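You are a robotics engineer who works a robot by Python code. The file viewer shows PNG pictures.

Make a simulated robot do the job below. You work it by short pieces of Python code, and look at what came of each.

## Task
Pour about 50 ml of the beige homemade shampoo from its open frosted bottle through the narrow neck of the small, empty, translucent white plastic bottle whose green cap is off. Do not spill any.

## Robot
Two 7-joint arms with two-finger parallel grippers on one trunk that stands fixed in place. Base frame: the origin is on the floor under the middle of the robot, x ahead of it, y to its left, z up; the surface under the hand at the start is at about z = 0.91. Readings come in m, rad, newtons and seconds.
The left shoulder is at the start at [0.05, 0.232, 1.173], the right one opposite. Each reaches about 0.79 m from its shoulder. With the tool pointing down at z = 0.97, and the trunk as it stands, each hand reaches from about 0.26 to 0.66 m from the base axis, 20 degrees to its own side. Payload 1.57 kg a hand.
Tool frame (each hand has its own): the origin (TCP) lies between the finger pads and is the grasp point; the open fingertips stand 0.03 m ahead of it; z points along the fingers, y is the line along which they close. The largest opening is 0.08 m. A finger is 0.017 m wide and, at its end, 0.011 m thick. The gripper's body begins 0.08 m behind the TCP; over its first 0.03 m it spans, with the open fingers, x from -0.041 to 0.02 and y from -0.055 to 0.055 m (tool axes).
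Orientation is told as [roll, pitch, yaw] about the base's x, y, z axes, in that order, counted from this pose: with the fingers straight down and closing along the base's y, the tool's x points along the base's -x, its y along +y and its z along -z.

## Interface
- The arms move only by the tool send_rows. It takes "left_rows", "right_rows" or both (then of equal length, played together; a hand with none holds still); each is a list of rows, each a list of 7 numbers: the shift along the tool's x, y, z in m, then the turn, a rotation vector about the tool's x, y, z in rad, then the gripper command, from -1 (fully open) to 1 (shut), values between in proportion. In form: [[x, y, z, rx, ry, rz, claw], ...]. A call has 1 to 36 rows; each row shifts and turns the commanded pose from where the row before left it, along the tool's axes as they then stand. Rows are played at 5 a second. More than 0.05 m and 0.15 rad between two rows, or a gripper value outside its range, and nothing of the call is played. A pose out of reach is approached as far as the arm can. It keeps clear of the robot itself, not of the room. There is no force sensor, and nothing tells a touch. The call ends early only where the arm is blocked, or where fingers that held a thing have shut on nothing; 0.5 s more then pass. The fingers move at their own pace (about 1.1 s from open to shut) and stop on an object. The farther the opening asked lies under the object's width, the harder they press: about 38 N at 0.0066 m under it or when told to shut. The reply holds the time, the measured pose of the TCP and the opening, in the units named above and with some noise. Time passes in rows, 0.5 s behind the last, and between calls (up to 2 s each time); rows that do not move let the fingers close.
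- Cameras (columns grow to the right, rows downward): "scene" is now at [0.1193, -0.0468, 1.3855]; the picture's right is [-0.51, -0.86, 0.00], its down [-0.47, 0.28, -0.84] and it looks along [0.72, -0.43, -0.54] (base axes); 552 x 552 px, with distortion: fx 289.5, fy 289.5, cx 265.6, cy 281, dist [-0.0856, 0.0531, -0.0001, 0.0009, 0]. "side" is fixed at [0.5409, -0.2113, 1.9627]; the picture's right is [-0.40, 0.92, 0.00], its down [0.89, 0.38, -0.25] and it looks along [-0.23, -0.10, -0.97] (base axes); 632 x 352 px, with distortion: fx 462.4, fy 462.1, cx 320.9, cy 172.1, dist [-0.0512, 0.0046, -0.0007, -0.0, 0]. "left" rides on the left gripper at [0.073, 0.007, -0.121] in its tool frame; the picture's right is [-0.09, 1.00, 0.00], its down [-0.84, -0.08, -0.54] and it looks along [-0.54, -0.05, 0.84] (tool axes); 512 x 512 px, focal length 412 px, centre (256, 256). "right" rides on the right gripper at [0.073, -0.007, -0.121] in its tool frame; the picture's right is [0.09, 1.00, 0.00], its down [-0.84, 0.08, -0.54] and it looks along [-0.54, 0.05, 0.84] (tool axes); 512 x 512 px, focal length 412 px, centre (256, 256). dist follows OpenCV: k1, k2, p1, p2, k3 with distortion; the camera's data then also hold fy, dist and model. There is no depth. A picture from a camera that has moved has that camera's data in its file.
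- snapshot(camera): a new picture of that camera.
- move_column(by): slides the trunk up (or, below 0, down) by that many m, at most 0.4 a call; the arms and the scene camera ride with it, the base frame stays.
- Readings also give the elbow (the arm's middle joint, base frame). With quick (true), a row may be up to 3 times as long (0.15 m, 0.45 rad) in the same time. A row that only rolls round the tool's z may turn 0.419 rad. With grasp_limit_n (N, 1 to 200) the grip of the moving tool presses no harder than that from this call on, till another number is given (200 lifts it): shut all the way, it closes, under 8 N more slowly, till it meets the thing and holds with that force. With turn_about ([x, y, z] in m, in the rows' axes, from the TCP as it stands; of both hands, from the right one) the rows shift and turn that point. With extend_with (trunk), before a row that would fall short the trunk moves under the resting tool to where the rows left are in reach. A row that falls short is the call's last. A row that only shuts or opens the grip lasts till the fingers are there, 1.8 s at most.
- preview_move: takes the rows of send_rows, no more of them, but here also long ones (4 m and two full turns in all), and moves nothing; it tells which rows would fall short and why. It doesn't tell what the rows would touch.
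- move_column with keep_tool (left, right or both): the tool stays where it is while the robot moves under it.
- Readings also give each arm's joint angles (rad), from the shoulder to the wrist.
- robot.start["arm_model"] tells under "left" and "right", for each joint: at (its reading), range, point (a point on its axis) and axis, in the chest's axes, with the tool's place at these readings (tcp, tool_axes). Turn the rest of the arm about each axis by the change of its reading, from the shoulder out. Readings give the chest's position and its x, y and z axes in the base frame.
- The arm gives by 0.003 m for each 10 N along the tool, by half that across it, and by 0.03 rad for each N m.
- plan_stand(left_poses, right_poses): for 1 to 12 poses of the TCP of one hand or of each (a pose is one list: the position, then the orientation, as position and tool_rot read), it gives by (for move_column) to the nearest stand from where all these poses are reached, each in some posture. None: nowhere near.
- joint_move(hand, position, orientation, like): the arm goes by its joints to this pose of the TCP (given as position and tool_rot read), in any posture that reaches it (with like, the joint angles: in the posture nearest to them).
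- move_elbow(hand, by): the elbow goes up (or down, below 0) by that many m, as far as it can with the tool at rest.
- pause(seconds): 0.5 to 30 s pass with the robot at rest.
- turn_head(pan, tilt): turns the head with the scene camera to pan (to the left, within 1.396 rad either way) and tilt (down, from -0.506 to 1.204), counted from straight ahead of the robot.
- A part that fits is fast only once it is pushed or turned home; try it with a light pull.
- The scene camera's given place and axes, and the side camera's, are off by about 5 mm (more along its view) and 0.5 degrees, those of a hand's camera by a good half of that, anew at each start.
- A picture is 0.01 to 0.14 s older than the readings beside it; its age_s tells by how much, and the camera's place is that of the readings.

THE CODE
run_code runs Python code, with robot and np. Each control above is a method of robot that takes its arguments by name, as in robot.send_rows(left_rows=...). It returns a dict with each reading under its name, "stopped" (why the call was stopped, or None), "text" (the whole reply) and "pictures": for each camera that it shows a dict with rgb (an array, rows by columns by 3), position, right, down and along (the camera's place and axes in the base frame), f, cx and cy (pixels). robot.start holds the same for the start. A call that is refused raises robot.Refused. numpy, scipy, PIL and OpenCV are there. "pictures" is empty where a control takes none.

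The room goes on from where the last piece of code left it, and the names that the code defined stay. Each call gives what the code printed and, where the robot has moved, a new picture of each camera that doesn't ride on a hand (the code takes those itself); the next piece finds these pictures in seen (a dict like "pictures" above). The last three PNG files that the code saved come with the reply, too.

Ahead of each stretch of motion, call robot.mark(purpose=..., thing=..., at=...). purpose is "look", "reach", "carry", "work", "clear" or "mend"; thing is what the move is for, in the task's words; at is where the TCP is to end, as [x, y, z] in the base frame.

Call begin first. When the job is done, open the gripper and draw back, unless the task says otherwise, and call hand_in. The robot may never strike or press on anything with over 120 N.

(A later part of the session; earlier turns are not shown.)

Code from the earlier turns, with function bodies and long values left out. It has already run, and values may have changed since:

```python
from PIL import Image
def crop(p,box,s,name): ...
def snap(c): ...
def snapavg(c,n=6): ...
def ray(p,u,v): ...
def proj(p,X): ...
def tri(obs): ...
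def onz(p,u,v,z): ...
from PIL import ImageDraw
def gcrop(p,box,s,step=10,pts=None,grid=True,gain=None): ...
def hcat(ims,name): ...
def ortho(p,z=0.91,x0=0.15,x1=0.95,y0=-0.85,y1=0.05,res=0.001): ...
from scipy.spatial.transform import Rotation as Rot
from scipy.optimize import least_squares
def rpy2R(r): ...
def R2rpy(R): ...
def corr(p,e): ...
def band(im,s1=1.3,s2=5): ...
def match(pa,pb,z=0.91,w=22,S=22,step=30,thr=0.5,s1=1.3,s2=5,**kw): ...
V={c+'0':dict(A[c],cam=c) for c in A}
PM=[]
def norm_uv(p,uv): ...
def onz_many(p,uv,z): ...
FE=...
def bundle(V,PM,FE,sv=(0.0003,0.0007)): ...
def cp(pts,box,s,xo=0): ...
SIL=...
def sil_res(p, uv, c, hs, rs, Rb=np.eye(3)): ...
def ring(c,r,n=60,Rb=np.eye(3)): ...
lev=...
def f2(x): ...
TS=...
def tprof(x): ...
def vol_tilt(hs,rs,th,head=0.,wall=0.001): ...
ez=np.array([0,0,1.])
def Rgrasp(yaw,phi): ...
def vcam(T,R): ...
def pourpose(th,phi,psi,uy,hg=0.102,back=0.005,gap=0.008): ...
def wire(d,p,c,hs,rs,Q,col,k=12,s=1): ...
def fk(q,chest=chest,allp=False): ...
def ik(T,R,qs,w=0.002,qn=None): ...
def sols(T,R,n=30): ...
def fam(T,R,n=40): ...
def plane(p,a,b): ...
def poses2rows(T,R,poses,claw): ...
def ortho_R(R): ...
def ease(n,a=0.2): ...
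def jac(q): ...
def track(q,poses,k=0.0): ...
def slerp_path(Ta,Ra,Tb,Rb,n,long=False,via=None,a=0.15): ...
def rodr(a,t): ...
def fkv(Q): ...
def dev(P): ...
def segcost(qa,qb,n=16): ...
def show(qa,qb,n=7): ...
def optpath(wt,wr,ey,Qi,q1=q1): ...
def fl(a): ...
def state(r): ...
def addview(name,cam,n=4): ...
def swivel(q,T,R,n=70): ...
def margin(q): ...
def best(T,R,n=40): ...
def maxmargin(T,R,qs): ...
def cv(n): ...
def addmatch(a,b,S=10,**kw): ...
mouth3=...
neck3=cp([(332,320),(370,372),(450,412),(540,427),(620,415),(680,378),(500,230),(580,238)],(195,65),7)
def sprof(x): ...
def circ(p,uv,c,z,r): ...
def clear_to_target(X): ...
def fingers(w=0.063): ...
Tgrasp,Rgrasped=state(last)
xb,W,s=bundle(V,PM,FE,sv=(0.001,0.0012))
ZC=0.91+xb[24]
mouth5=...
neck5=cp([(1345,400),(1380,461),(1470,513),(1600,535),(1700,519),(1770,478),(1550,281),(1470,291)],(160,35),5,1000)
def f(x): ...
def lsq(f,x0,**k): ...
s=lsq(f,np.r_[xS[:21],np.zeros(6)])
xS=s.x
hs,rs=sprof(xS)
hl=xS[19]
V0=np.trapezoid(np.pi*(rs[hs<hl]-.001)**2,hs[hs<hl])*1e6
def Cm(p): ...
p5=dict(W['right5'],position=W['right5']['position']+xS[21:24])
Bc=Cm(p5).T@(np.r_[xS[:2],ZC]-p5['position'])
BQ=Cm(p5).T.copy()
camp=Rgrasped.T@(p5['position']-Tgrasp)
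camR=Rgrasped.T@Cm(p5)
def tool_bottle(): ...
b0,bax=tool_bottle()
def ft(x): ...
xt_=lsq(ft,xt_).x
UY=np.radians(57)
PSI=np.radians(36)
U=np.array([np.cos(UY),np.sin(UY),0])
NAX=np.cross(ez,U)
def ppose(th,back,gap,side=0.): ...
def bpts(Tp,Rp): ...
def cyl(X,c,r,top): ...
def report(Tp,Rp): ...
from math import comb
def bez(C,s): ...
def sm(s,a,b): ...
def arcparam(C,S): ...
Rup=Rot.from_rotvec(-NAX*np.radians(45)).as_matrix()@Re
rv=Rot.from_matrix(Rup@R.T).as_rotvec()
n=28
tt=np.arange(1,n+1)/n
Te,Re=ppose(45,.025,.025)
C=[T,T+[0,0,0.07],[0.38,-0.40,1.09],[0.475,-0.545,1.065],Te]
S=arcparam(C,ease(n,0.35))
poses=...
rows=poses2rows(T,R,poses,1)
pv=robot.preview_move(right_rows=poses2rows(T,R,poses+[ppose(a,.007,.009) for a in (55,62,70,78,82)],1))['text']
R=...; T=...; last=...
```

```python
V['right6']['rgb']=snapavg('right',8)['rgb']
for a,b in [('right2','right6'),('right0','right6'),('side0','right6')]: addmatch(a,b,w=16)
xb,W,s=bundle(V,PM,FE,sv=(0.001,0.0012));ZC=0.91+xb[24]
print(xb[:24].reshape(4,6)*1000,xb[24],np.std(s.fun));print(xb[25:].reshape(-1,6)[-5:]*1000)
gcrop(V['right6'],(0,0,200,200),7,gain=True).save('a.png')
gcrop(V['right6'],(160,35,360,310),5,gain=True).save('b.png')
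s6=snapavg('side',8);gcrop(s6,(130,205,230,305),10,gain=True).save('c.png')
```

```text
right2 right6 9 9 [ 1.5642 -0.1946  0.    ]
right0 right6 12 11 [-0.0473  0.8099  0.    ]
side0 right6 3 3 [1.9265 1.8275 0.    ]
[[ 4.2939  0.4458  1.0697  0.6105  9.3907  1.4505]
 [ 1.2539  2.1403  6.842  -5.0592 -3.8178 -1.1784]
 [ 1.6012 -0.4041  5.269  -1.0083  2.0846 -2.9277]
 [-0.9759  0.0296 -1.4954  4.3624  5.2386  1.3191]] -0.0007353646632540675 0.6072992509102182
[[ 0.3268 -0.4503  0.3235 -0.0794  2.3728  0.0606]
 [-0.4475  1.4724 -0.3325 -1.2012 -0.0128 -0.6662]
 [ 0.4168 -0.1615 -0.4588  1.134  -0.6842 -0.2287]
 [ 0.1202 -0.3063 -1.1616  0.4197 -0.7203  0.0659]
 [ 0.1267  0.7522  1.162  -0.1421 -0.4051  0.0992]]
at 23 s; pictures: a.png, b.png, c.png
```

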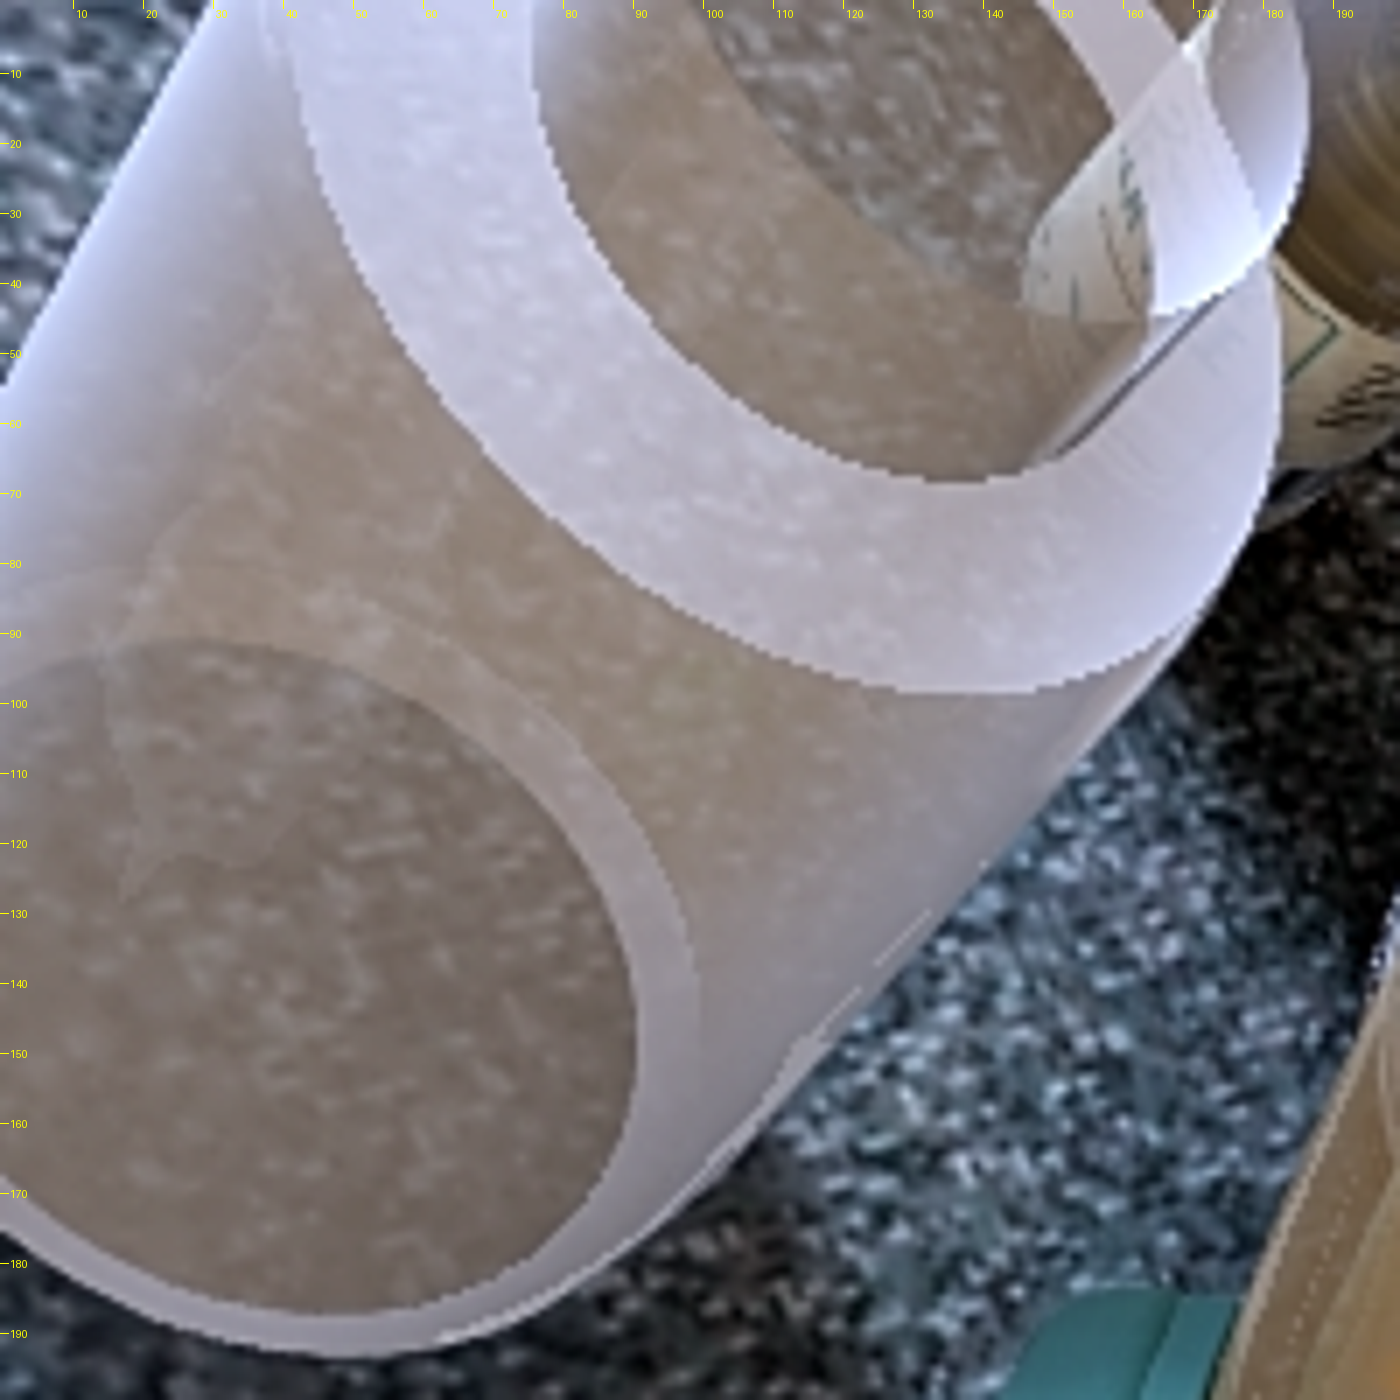

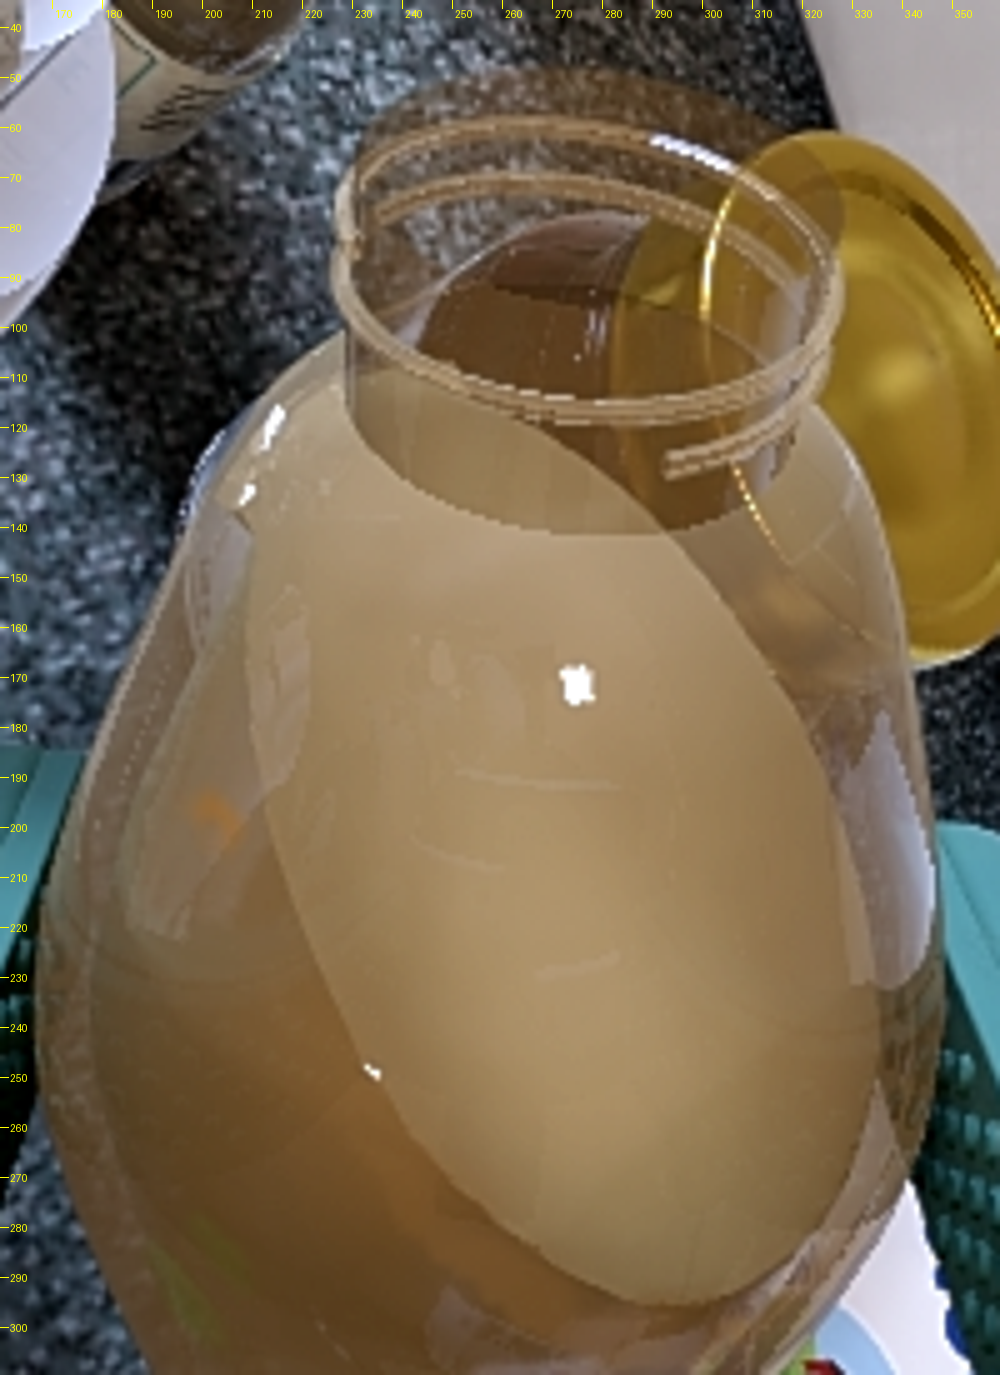

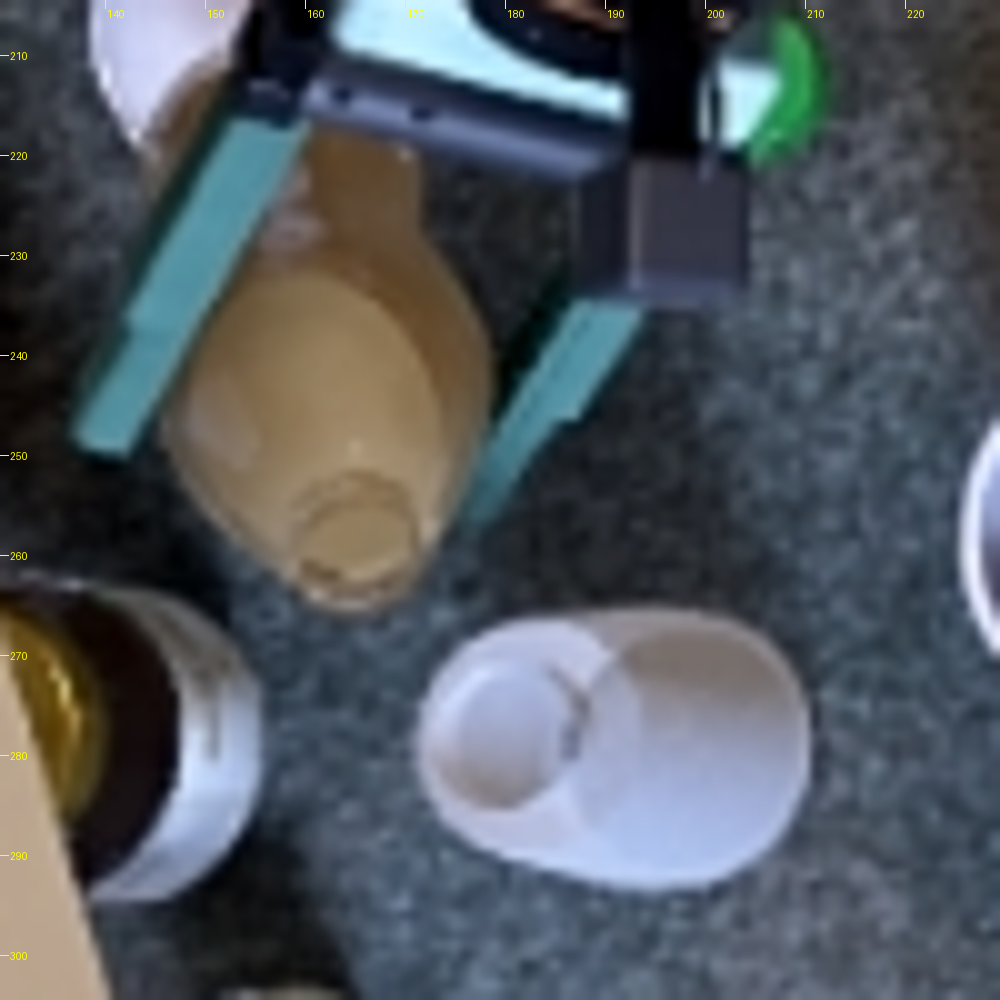

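```python
c6=lambda p:cp(p,(0,0),7)
RG={'mouth':{'right6':c6([(697,10),(740,90),(800,162),(870,228),(960,285),(1040,313),(1130,321),(1210,302),(1272,252),(1302,180),(1309,100),(1296,20)]),'right0':cp([(650,802),(720,826),(790,800),(720,681)],(212,245),10,480)},
'neck':{'right6':c6([(531,20),(537,110),(570,205),(640,315),(730,398),(840,461),(960,484),(1040,466),(1156,290),(1143,200),(1110,112),(1045,10)]),'right0':cp([(720,607),(632,670),(810,680),(720,752)],(212,245),10,480)},
'sh':{'right6':c6([(287,20),(305,130),(350,255),(430,380),(530,495),(650,592),(800,666),(900,689),(1000,693),(1100,670),(1170,632),(1255,520),(1282,400),(1275,290),(1230,145),(1150,15)]),'right0':cp([(720,549),(620,578),(820,577)],(212,245),10,480),'right2':cp([(335,320),(390,285),(435,225),(455,170)],(85,255),8)},
'floor':{'right6':c6([(20,678),(190,640),(330,664),(450,725),(560,825),(625,940),(637,1050),(605,1170),(530,1255),(420,1305),(320,1315),(200,1298),(80,1243),(10,1188)]),'right2':cp([(250,585),(380,536),(480,555),(560,615),(585,690),(560,790),(470,878),(345,910),(240,888),(165,830)],(85,255),8),'right0':cp([(745,98),(597,220),(745,350),(903,230)],(212,245),10,480)},
'ch':{'right6':c6([(180,563),(420,630),(570,735),(665,880),(700,1020)]),'right2':cp([(400,493),(520,522)],(85,255),8)}}
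TS['right6']=c6([(205,10),(150,110),(85,230),(10,370),(1140,688),(1060,780),(980,878),(890,983),(800,1088),(720,1180),(640,1255),(540,1315),(430,1350),(340,1358),(220,1342),(100,1297),(10,1240)])
# x: cx cy H r0 h1 r1 rm1 rm2 h2 r2 h3 rn
def tprof(x):
    h_=np.linspace(0,x[2],267);return h_,np.interp(h_,[0,x[4],0.03,0.07,x[8],x[10],x[2]],[x[3],x[5],x[6],x[7],x[9],x[11],x[11]])
def tring(x,k): return {'mouth':(x[2],x[11]),'neck':(x[10],x[11]),'sh':(x[8],x[9]),'floor':(0,x[3]),'ch':(x[4],x[5])}[k]
def ft(x):
    h_,r_=tprof(x);Wl=dict(W)
    for n,k in (('right6',12),('right2',15)): Wl[n]=dict(W[n],position=W[n]['position']+x[k:k+3])
    sg=lambda n:{'right2':0.0003,'right6':0.00012}.get(n,0.0008)
    return np.concatenate([sil_res(Wl[n],uv,np.r_[x[:2],ZC],h_,r_)/sg(n) for n,uv in TS.items()]+[circ(Wl[n],uv,x[:2],ZC+tring(x,k)[0],tring(x,k)[1])/(1.5*sg(n)) for k in RG for n,uv in RG[k].items()]+[x[12:]/0.0007])
s=lsq(ft,np.r_[xt_[:3],.027,.006,.03,.029,.027,.115,.023,.121,.0145,np.zeros(6)]);xt_=s.x;print(xt_,np.std(s.fun))
p6=dict(W['right6'],position=W['right6']['position']+xt_[12:15])
def lipinfo(p):
    b=p['position']+Cm(p)@Bc;ax=Cm(p)@BQ[:,2];dn=-ez+ax*ax[2];dn/=np.linalg.norm(dn);lip=b+ax*xS[2]+dn*xS[16];e=lip-np.r_[xt_[:2],ZC+xt_[2]]
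    return np.degrees(np.arccos(ax[2])),np.degrees(np.arctan2(ax[1],ax[0])),-e@U,e[2],e@NAX
print('tilt, heading, back, gap, side',lipinfo(p6))
def overlay(p,pc,box,s):
    im=Image.fromarray(p['rgb']);im=im.resize((im.width*s,im.height*s),Image.BICUBIC);d=ImageDraw.Draw(im)
    wire(d,p,pc['position']+Cm(pc)@Bc,[0.1,xS[17],xS[2]],[xS[12],xS[16],xS[16]],Cm(pc)@BQ,'red',k=1,s=s)
    hr=np.array([tring(xt_,k) for k in RG]);wire(d,p,np.r_[xt_[:2],ZC],hr[:,0],hr[:,1],np.eye(3),'lime',k=1,s=s)
    return im.crop([b*s for b in box])
overlay(dict(W['side0'],rgb=s6['rgb']),p6,(130,205,230,305),10).save('a.png')
overlay(p6,p6,(0,0,360,310),4).save('b.png')
# liquid surface in the source at this tilt
surf6=cp([(250,560),(247,650),(262,780),(300,930),(370,1075),(450,1182),(560,1268),(680,1305),(770,1282),(845,1190),(880,1040),(862,900),(815,760),(740,620),(665,530),(560,445),(420,372)],(160,35),5)
def surf_res(p,uv,z,w):
    b=p['position']+Cm(p)@Bc;Q=Cm(p)@BQ;X=(onz_many(p,uv,z)-b)@Q
    return np.linalg.norm(X[:,:2],axis=1)-(np.interp(X[:,2],hs,rs)-w)
s=lsq(lambda x:surf_res(p6,surf6,x[0],x[1]),np.array([1.05,.002]));print(s.x,s.fun)
def vol_at(p,z,w):
    b=p['position']+Cm(p)@Bc;th=np.arccos((Cm(p)@BQ)[2,2]);head=z-b[2]-(hs[-1]*np.cos(th)-(rs[-1]-w)*np.sin(th));return vol_tilt(hs,rs,th,head,w),head
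for w in (.001,.0015,.002,.0025):
    v=np.trapezoid((np.pi*(rs-w)**2*(hs>2*w))[hs<hl],hs[hs<hl])*1e6;ths=np.arange(50,90,.25);vv=np.array([vol_tilt(hs,rs,np.radians(t),0,w) for t in ths])
    print(w,v,vol_at(p6,s.x[0],w),np.interp([-v,-v+50],-vv,ths))
```

```text
[ 0.6352 -0.471   0.1339  0.026   0.0036  0.0301  0.0302  0.0269  0.1159  0.0225  0.1189  0.0141  0.0007  0.0001 -0.0005  0.     -0.0002  0.0006] 0.9031868890940835
tilt, heading, back, gap, side (np.float64(44.979139271892194), np.float64(56.97270139208578), np.float64(0.028245621395574228), np.float64(0.02382434861723648), np.float64(0.0010297366753080188))
[1.0505 0.0039] [ 0.0002 -0.0001 -0.0002  0.0001  0.0001 -0.0001 -0.0002 -0.      0.0002  0.0001  0.0002 -0.0003 -0.0004 -0.     -0.0003 -0.0005  0.0012]
0.001 281.48278236726475 (np.float64(284.0479003776405), np.float64(-0.01726365923776102)) [66.5306 76.4144]
0.0015 269.071586610299 (np.float64(271.6619325800547), np.float64(-0.017617083880238846)) [67.1153 77.0376]
0.002 256.96084802946643 (np.float64(259.57051139732033), np.float64(-0.017970508522716686)) [67.7051 77.6603]
0.0025 245.18129285469612 (np.float64(247.80431175244235), np.float64(-0.01832393316519451)) [68.2993 78.2876]
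at 23 s; pictures: a.png, b.png
```

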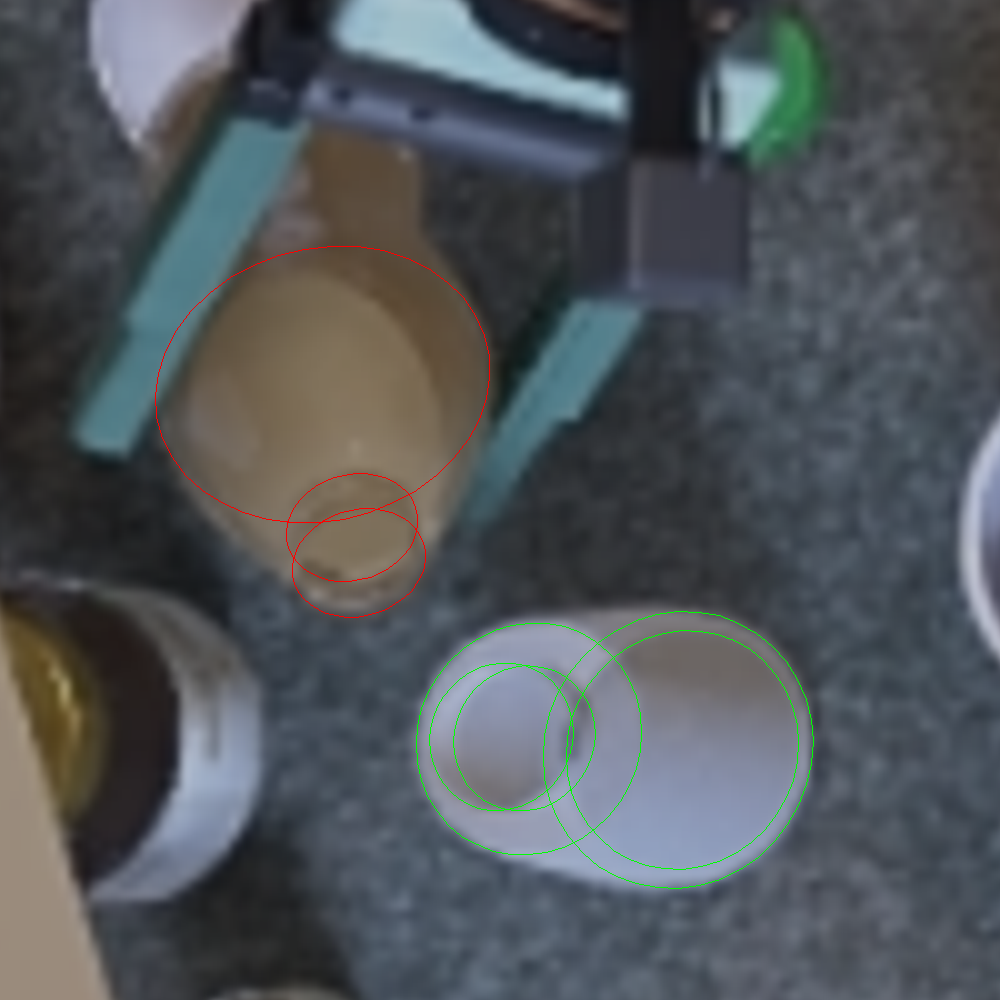

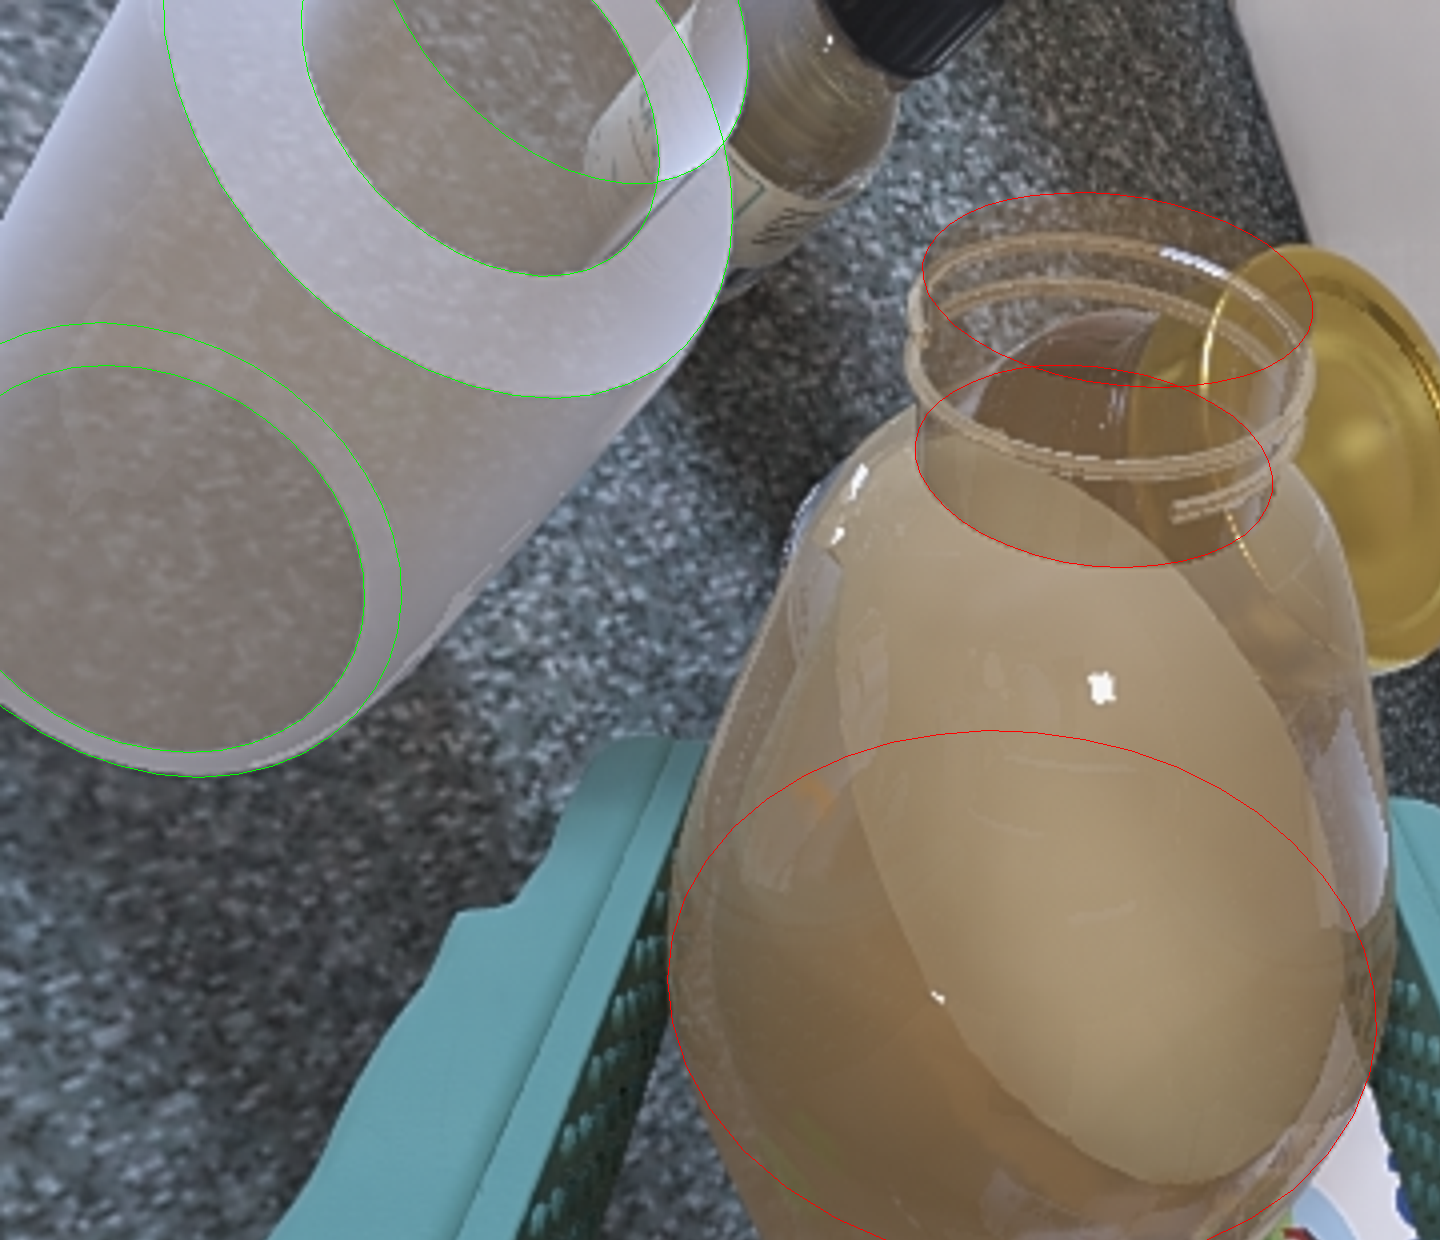

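```python
def tool_from_cam(p):
    R=Cm(p)@camR.T;return p['position']-R@camp,R
Tc,Rc=tool_from_cam(p6)
a0=np.array(lipinfo(p6))[[0,2,3,4]];a1=np.array([62,.006,.0105,0])
poses=[ppose(*(a0+(a1-a0)*np.array([s,s,s**1.5,s]))) for s in ease(11,.35)]
for t,r in poses[::2]: print(report(t,r))
for a in [(66,.006,.009),(72,.006,.008),(78,.006,.007)]: print(a,report(*ppose(*a)))
rows=poses2rows(Tc,Rc,poses,1)
pv=robot.preview_move(right_rows=rows)['text'];print(pv)
if pv.startswith('every row'):
    robot.mark(purpose='work',thing='pour about 50 ml of shampoo into the small white bottle',at=fl(ppose(78,.006,.007)[0]))
    last=robot.send_rows(right_rows=rows);print(last['stopped'],last['right_joint angles'],last['right_grip_width']);Tc,Rc=poses[-1]
    p=addview('right7','right',3)
    pm=dict(vcam(Tc,Rc),rgb=p['rgb']);print(lipinfo(pm),lipinfo(cv('right7')))
    hcat([overlay(pm,pm,(0,0,360,310),3),gcrop(p,(0,0,360,310),3,grid=False)],'a.png')
```

```text
tilt 45.3 T [ 0.586 -0.537  1.037] target 0.0222 fing 0.0200 cup 0.071 wrap 0.114 jar 0.043 low 0.033 milk 0.049
tilt 47.8 T [ 0.587 -0.536  1.038] target 0.0205 fing 0.0196 cup 0.070 wrap 0.113 jar 0.043 low 0.037 milk 0.049
tilt 52.3 T [ 0.589 -0.532  1.04 ] target 0.0156 fing 0.0188 cup 0.067 wrap 0.110 jar 0.043 low 0.043 milk 0.050
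tilt 57.1 T [ 0.592 -0.529  1.04 ] target 0.0097 fing 0.0177 cup 0.064 wrap 0.106 jar 0.043 low 0.049 milk 0.051
tilt 60.8 T [ 0.594 -0.526  1.04 ] target 0.0050 fing 0.0167 cup 0.060 wrap 0.102 jar 0.043 low 0.053 milk 0.051
tilt 62.0 T [ 0.595 -0.525  1.04 ] target 0.0034 fing 0.0163 cup 0.059 wrap 0.100 jar 0.042 low 0.055 milk 0.052
(66, 0.006, 0.009) tilt 66.0 T [ 0.595 -0.525  1.043] target 0.0040 fing 0.0205 cup 0.060 wrap 0.101 jar 0.043 low 0.063 milk 0.052
(72, 0.006, 0.008) tilt 72.0 T [ 0.594 -0.526  1.049] target 0.0045 fing 0.0265 cup 0.063 wrap 0.103 jar 0.046 low 0.077 milk 0.051
(78, 0.006, 0.007) tilt 78.0 T [ 0.594 -0.526  1.054] target 0.0044 fing 0.0319 cup 0.065 wrap 0.104 jar 0.048 low 0.092 milk 0.050
every row is in reach
None [1.653, -0.195, 1.979, 1.431, 2.311, 0.597, -2.379] 0.0628
(np.float64(61.999999999999986), np.float64(56.999999999999964), np.float64(0.005999999999999799), np.float64(0.010499999999999954), np.float64(-3.189562169859927e-17)) (np.float64(61.882068677978715), np.float64(56.749137454077044), np.float64(0.006691755548893774), np.float64(0.01380787198026101), np.float64(0.0016318397293987028))
at 26 s; pictures: scene, side
```

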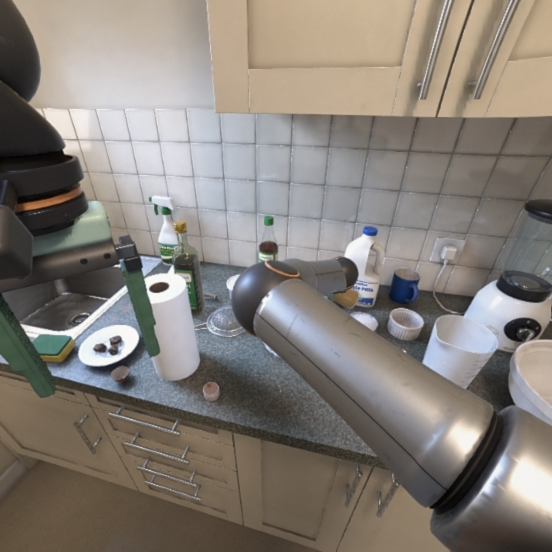

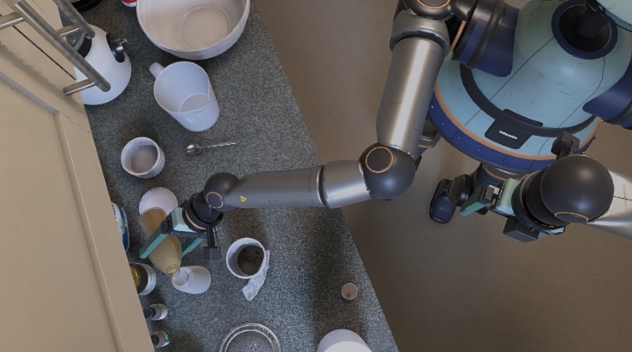

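```python
overlay(pm,pm,(0,0,360,310),4).save('a.png');gcrop(p,(0,0,340,200),5,step=20).save('b.png')
s7=snapavg('side',6);hcat([overlay(dict(W['side0'],rgb=s7['rgb']),pm,(145,240,215,305),12),gcrop(s7,(145,240,215,305),12,gain=True)],'c.png')
```

```text
at 26 s; pictures: a.png, b.png, c.png
```

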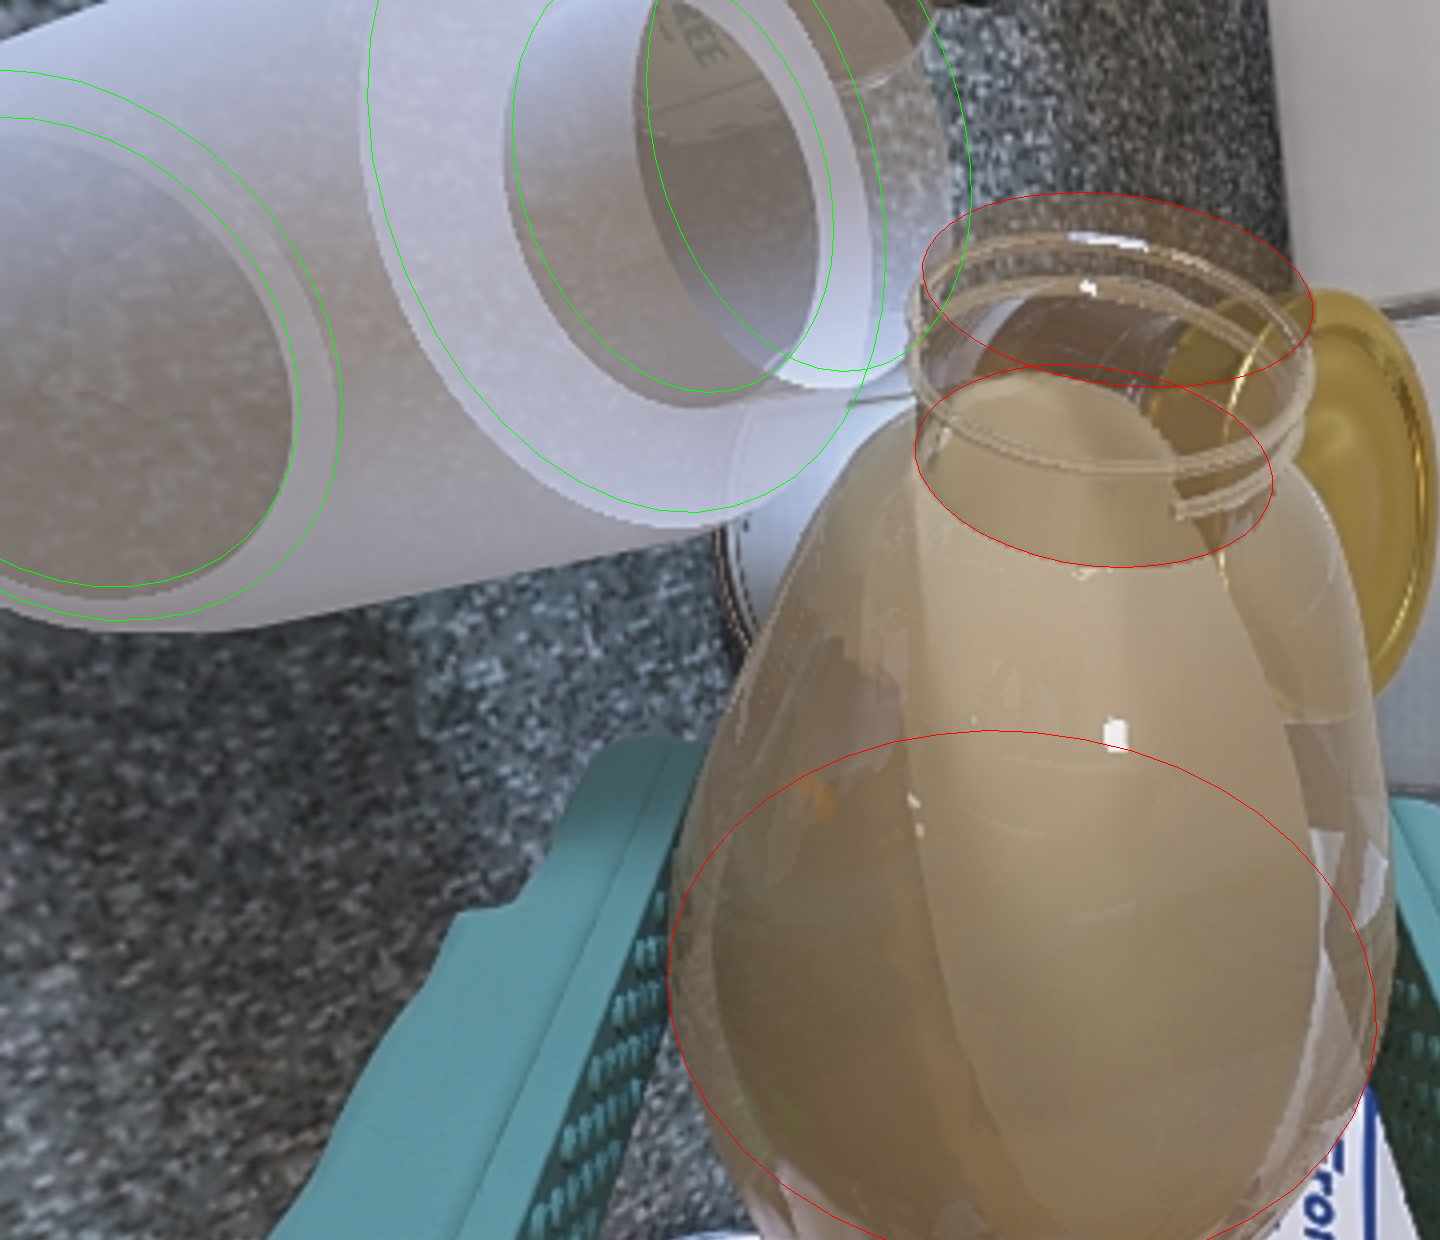

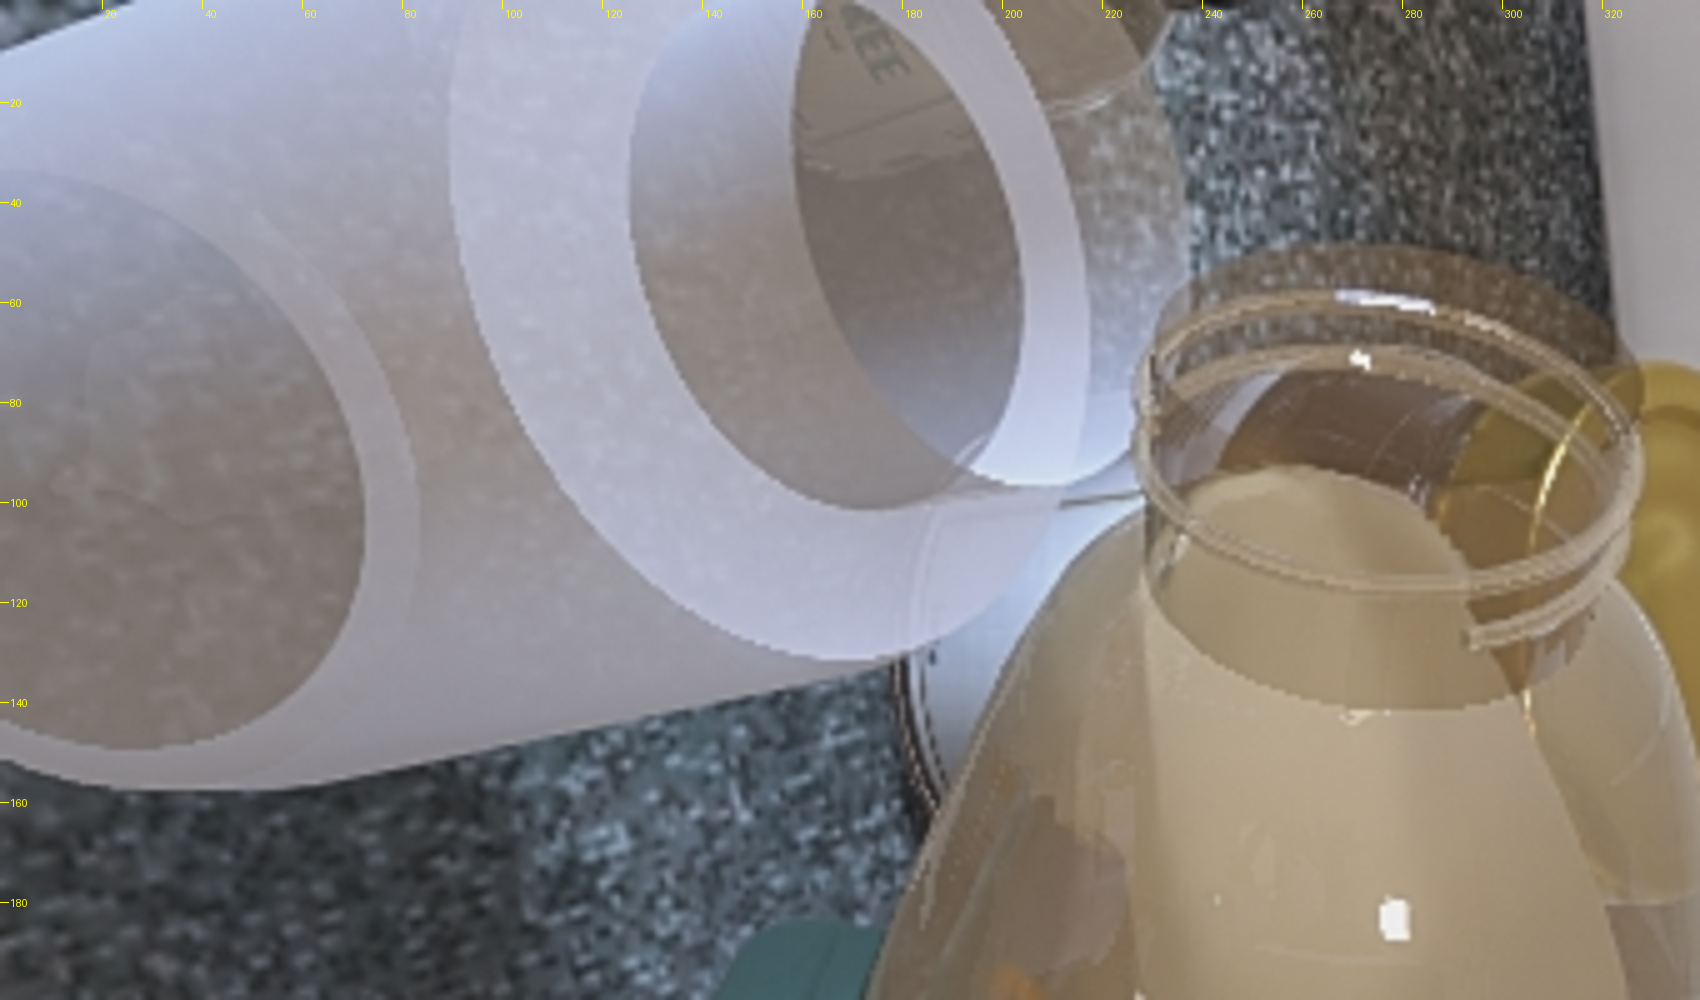

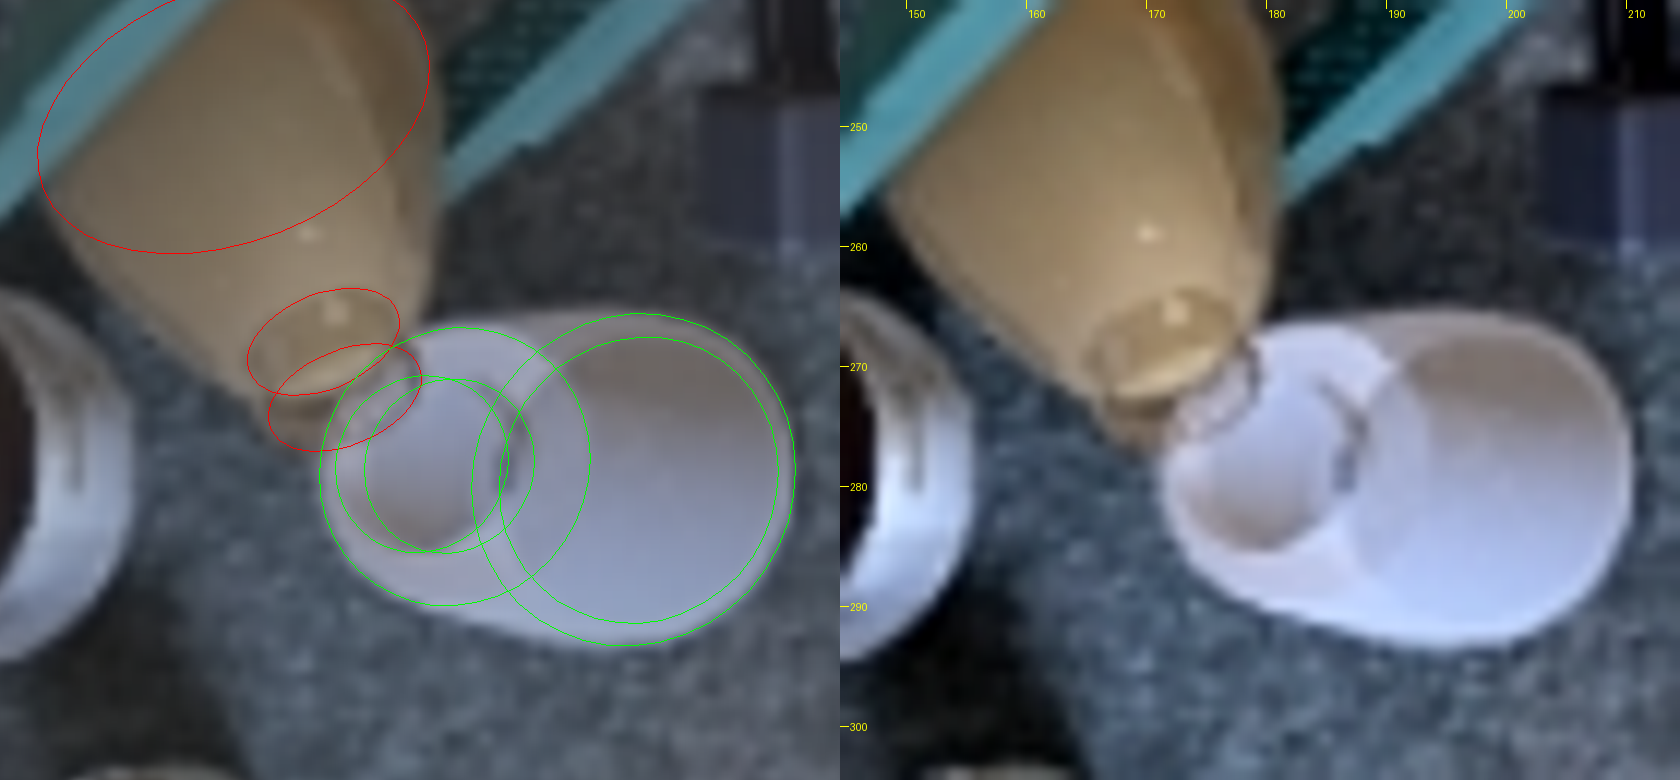

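```python
from scipy.ndimage import map_coordinates, gaussian_filter
def ring_edges(p,h,r,rad=6,n=120):
    uv=proj(p,ring(np.r_[xt_[:2],ZC+h],r,n));t=np.roll(uv,-1,0)-np.roll(uv,1,0);nn=np.c_[t[:,1],-t[:,0]];nn/=np.linalg.norm(nn,axis=1)[:,None]
    g=gaussian_filter(p['rgb'].astype(float),(1,1,0));ss=np.arange(-rad,rad+.01,.25);out=[]
    for a,b in zip(uv,nn):
        if a.min()<rad+1 or a.max()>500: continue
        P=a+ss[:,None]*b;pr=np.stack([map_coordinates(g[...,c],[P[:,1],P[:,0]],order=1) for c in range(3)],1)
        d=np.linalg.norm(gaussian_filter(np.gradient(pr,axis=0),(2,0)),axis=1);k=d.argmax()
        if d[k]>1.0 and 0<k<len(ss)-1: out.append(P[k])
    return np.array(out).reshape(-1,2)
def trackcam(p):
    q=p
    for rad in (7,3):
        E={k:ring_edges(q,*tring(xt_,k),rad) for k in ('mouth','neck','sh','floor')}
        def f(e):
            c=corr(p,e);return np.concatenate([circ(c,uv,xt_[:2],ZC+tring(xt_,k)[0],tring(xt_,k)[1])/(0.0005 if k=='floor' else 0.0002) for k,uv in E.items() if len(uv)]+[e[:3]/0.0015,e[3:]/0.002])
        s=lsq(f,np.zeros(6),loss='cauchy',f_scale=2 if rad>3 else 1);q=corr(p,s.x)
    return q
p7=trackcam(pm);print(np.array(lipinfo(p7)))
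surf7=cp([(1230,480),(1300,464),(1400,492),(1465,560),(1520,715),(1600,880),(1130,800),(1140,960)],(0,0),5)
surf7=np.r_[surf7,cp([(1318,940),(1305,1080),(1250,1190),(945,1010),(1000,1150)],(0,0),4)]
s=lsq(lambda x:surf_res(p7,surf7,x[0],x[1]),np.array([1.05,.003]));print(s.x,s.fun,vol_at(p7,s.x[0],.002))
overlay(p7,p7,(0,0,360,310),4).save('a.png')
```

```text
[61.9154 57.0133  0.005   0.0127  0.0001]
[1.054  0.0033] [ 0.0002  0.0008  0.0014  0.001  -0.0016 -0.0005 -0.0004 -0.0003 -0.0013  0.0002 -0.0004  0.0007  0.0002] (np.float64(261.66909469821354), np.float64(-0.0036631865847445017))
at 26 s; pictures: a.png
```

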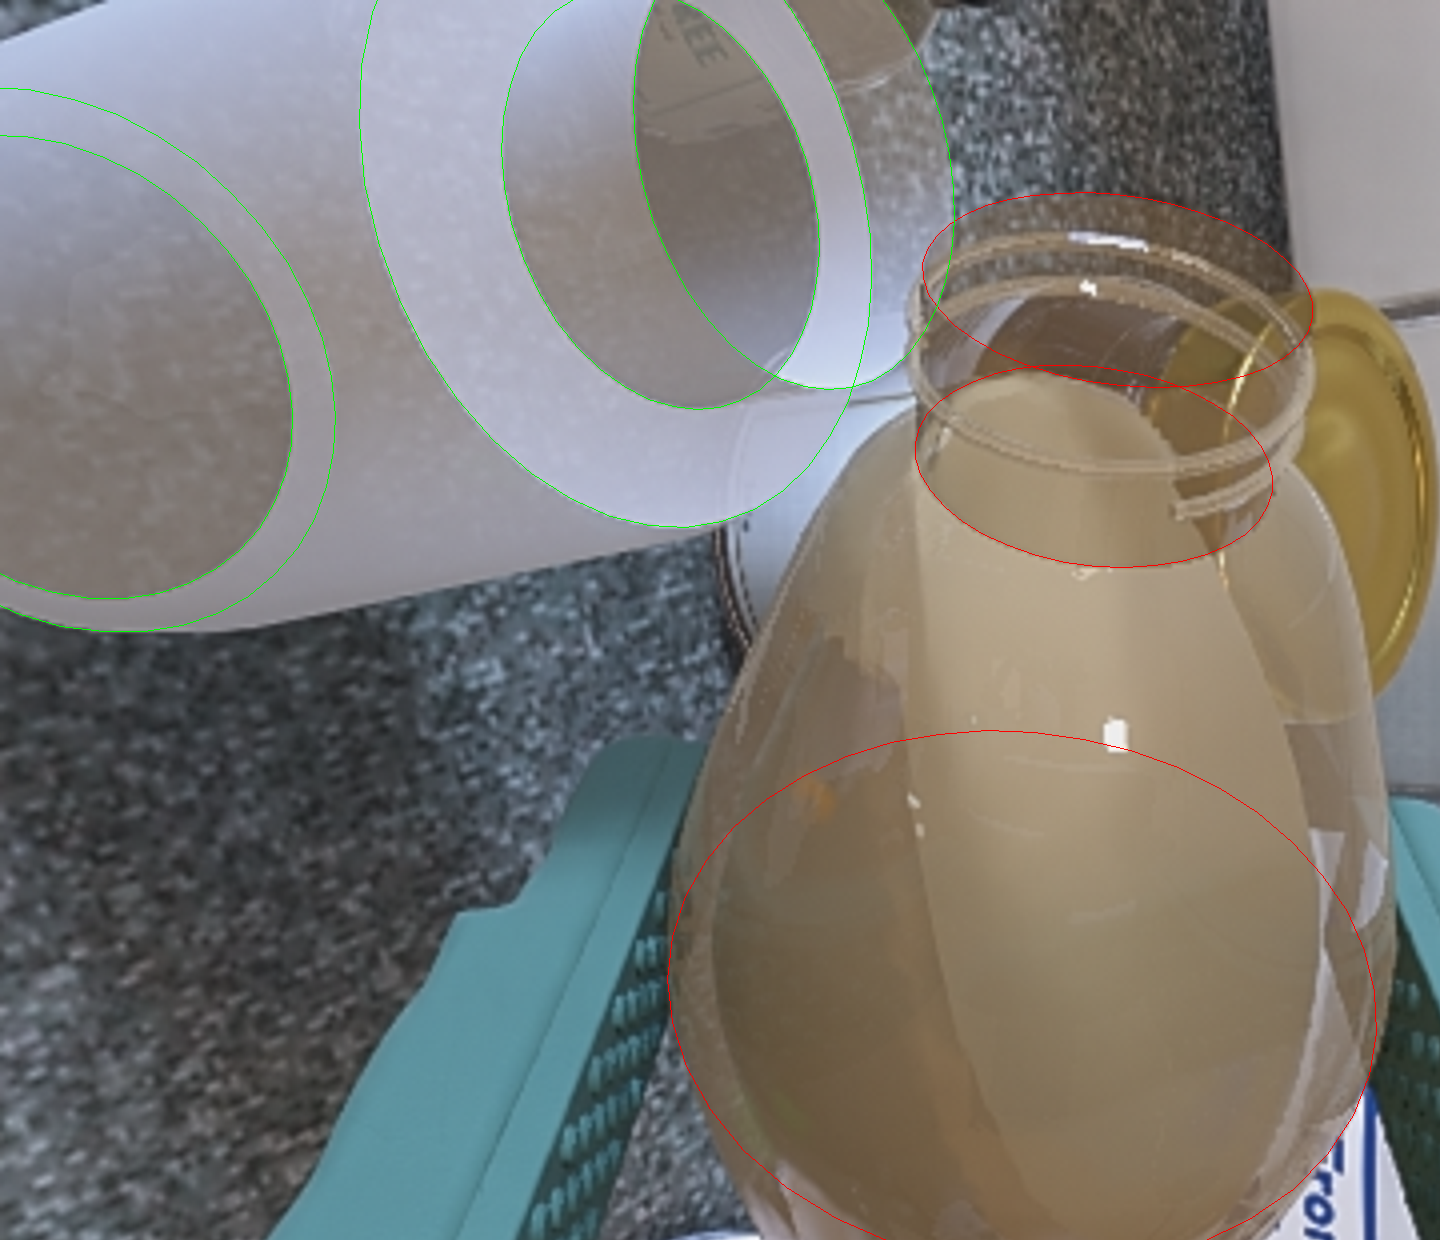

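```python
pcur=p7;LOG=[]
def pour(keys,n,a=0.2):
    global last,pcur
    Tc,Rc=tool_from_cam(pcur);a0=np.array(lipinfo(pcur))[[0,2,3,4]];K=np.vstack([a0,keys])
    ths=a0[0]+(K[-1,0]-a0[0])*ease(n,a);o=np.argsort(K[:,0])
    poses=[ppose(t,*[np.interp(t,K[o,0],K[o,j]) for j in (1,2,3)]) for t in ths]
    cl=min(clear_to_target(bpts(*p_)) for p_ in poses[::2]+poses[-1:]);print('clearance',round(cl,4));assert cl>0.002
    last=robot.send_rows(right_rows=poses2rows(Tc,Rc,poses,1));print(last['time'],last['stopped'],last['right_joint angles'],last['right_grip_width'])
    p=last['pictures'].get('right') or snap('right')
    pcur=trackcam(dict(vcam(*poses[-1]),rgb=p['rgb']));LOG.append((last['time'],pcur));print('lip',np.array(lipinfo(pcur)))
pour([[66,.0055,.0095,0],[70,.0055,.0085,0]],14)
gcrop(pcur,(0,0,340,200),5,step=20).save('a.png')
```

```text
clearance 0.003
28.7 None [1.639, -0.229, 1.948, 1.412, 2.18, 0.515, -2.332] 0.0628
lip [69.9619 56.8825  0.0063  0.0081 -0.0001]
at 29 s; pictures: scene, side, a.png
```

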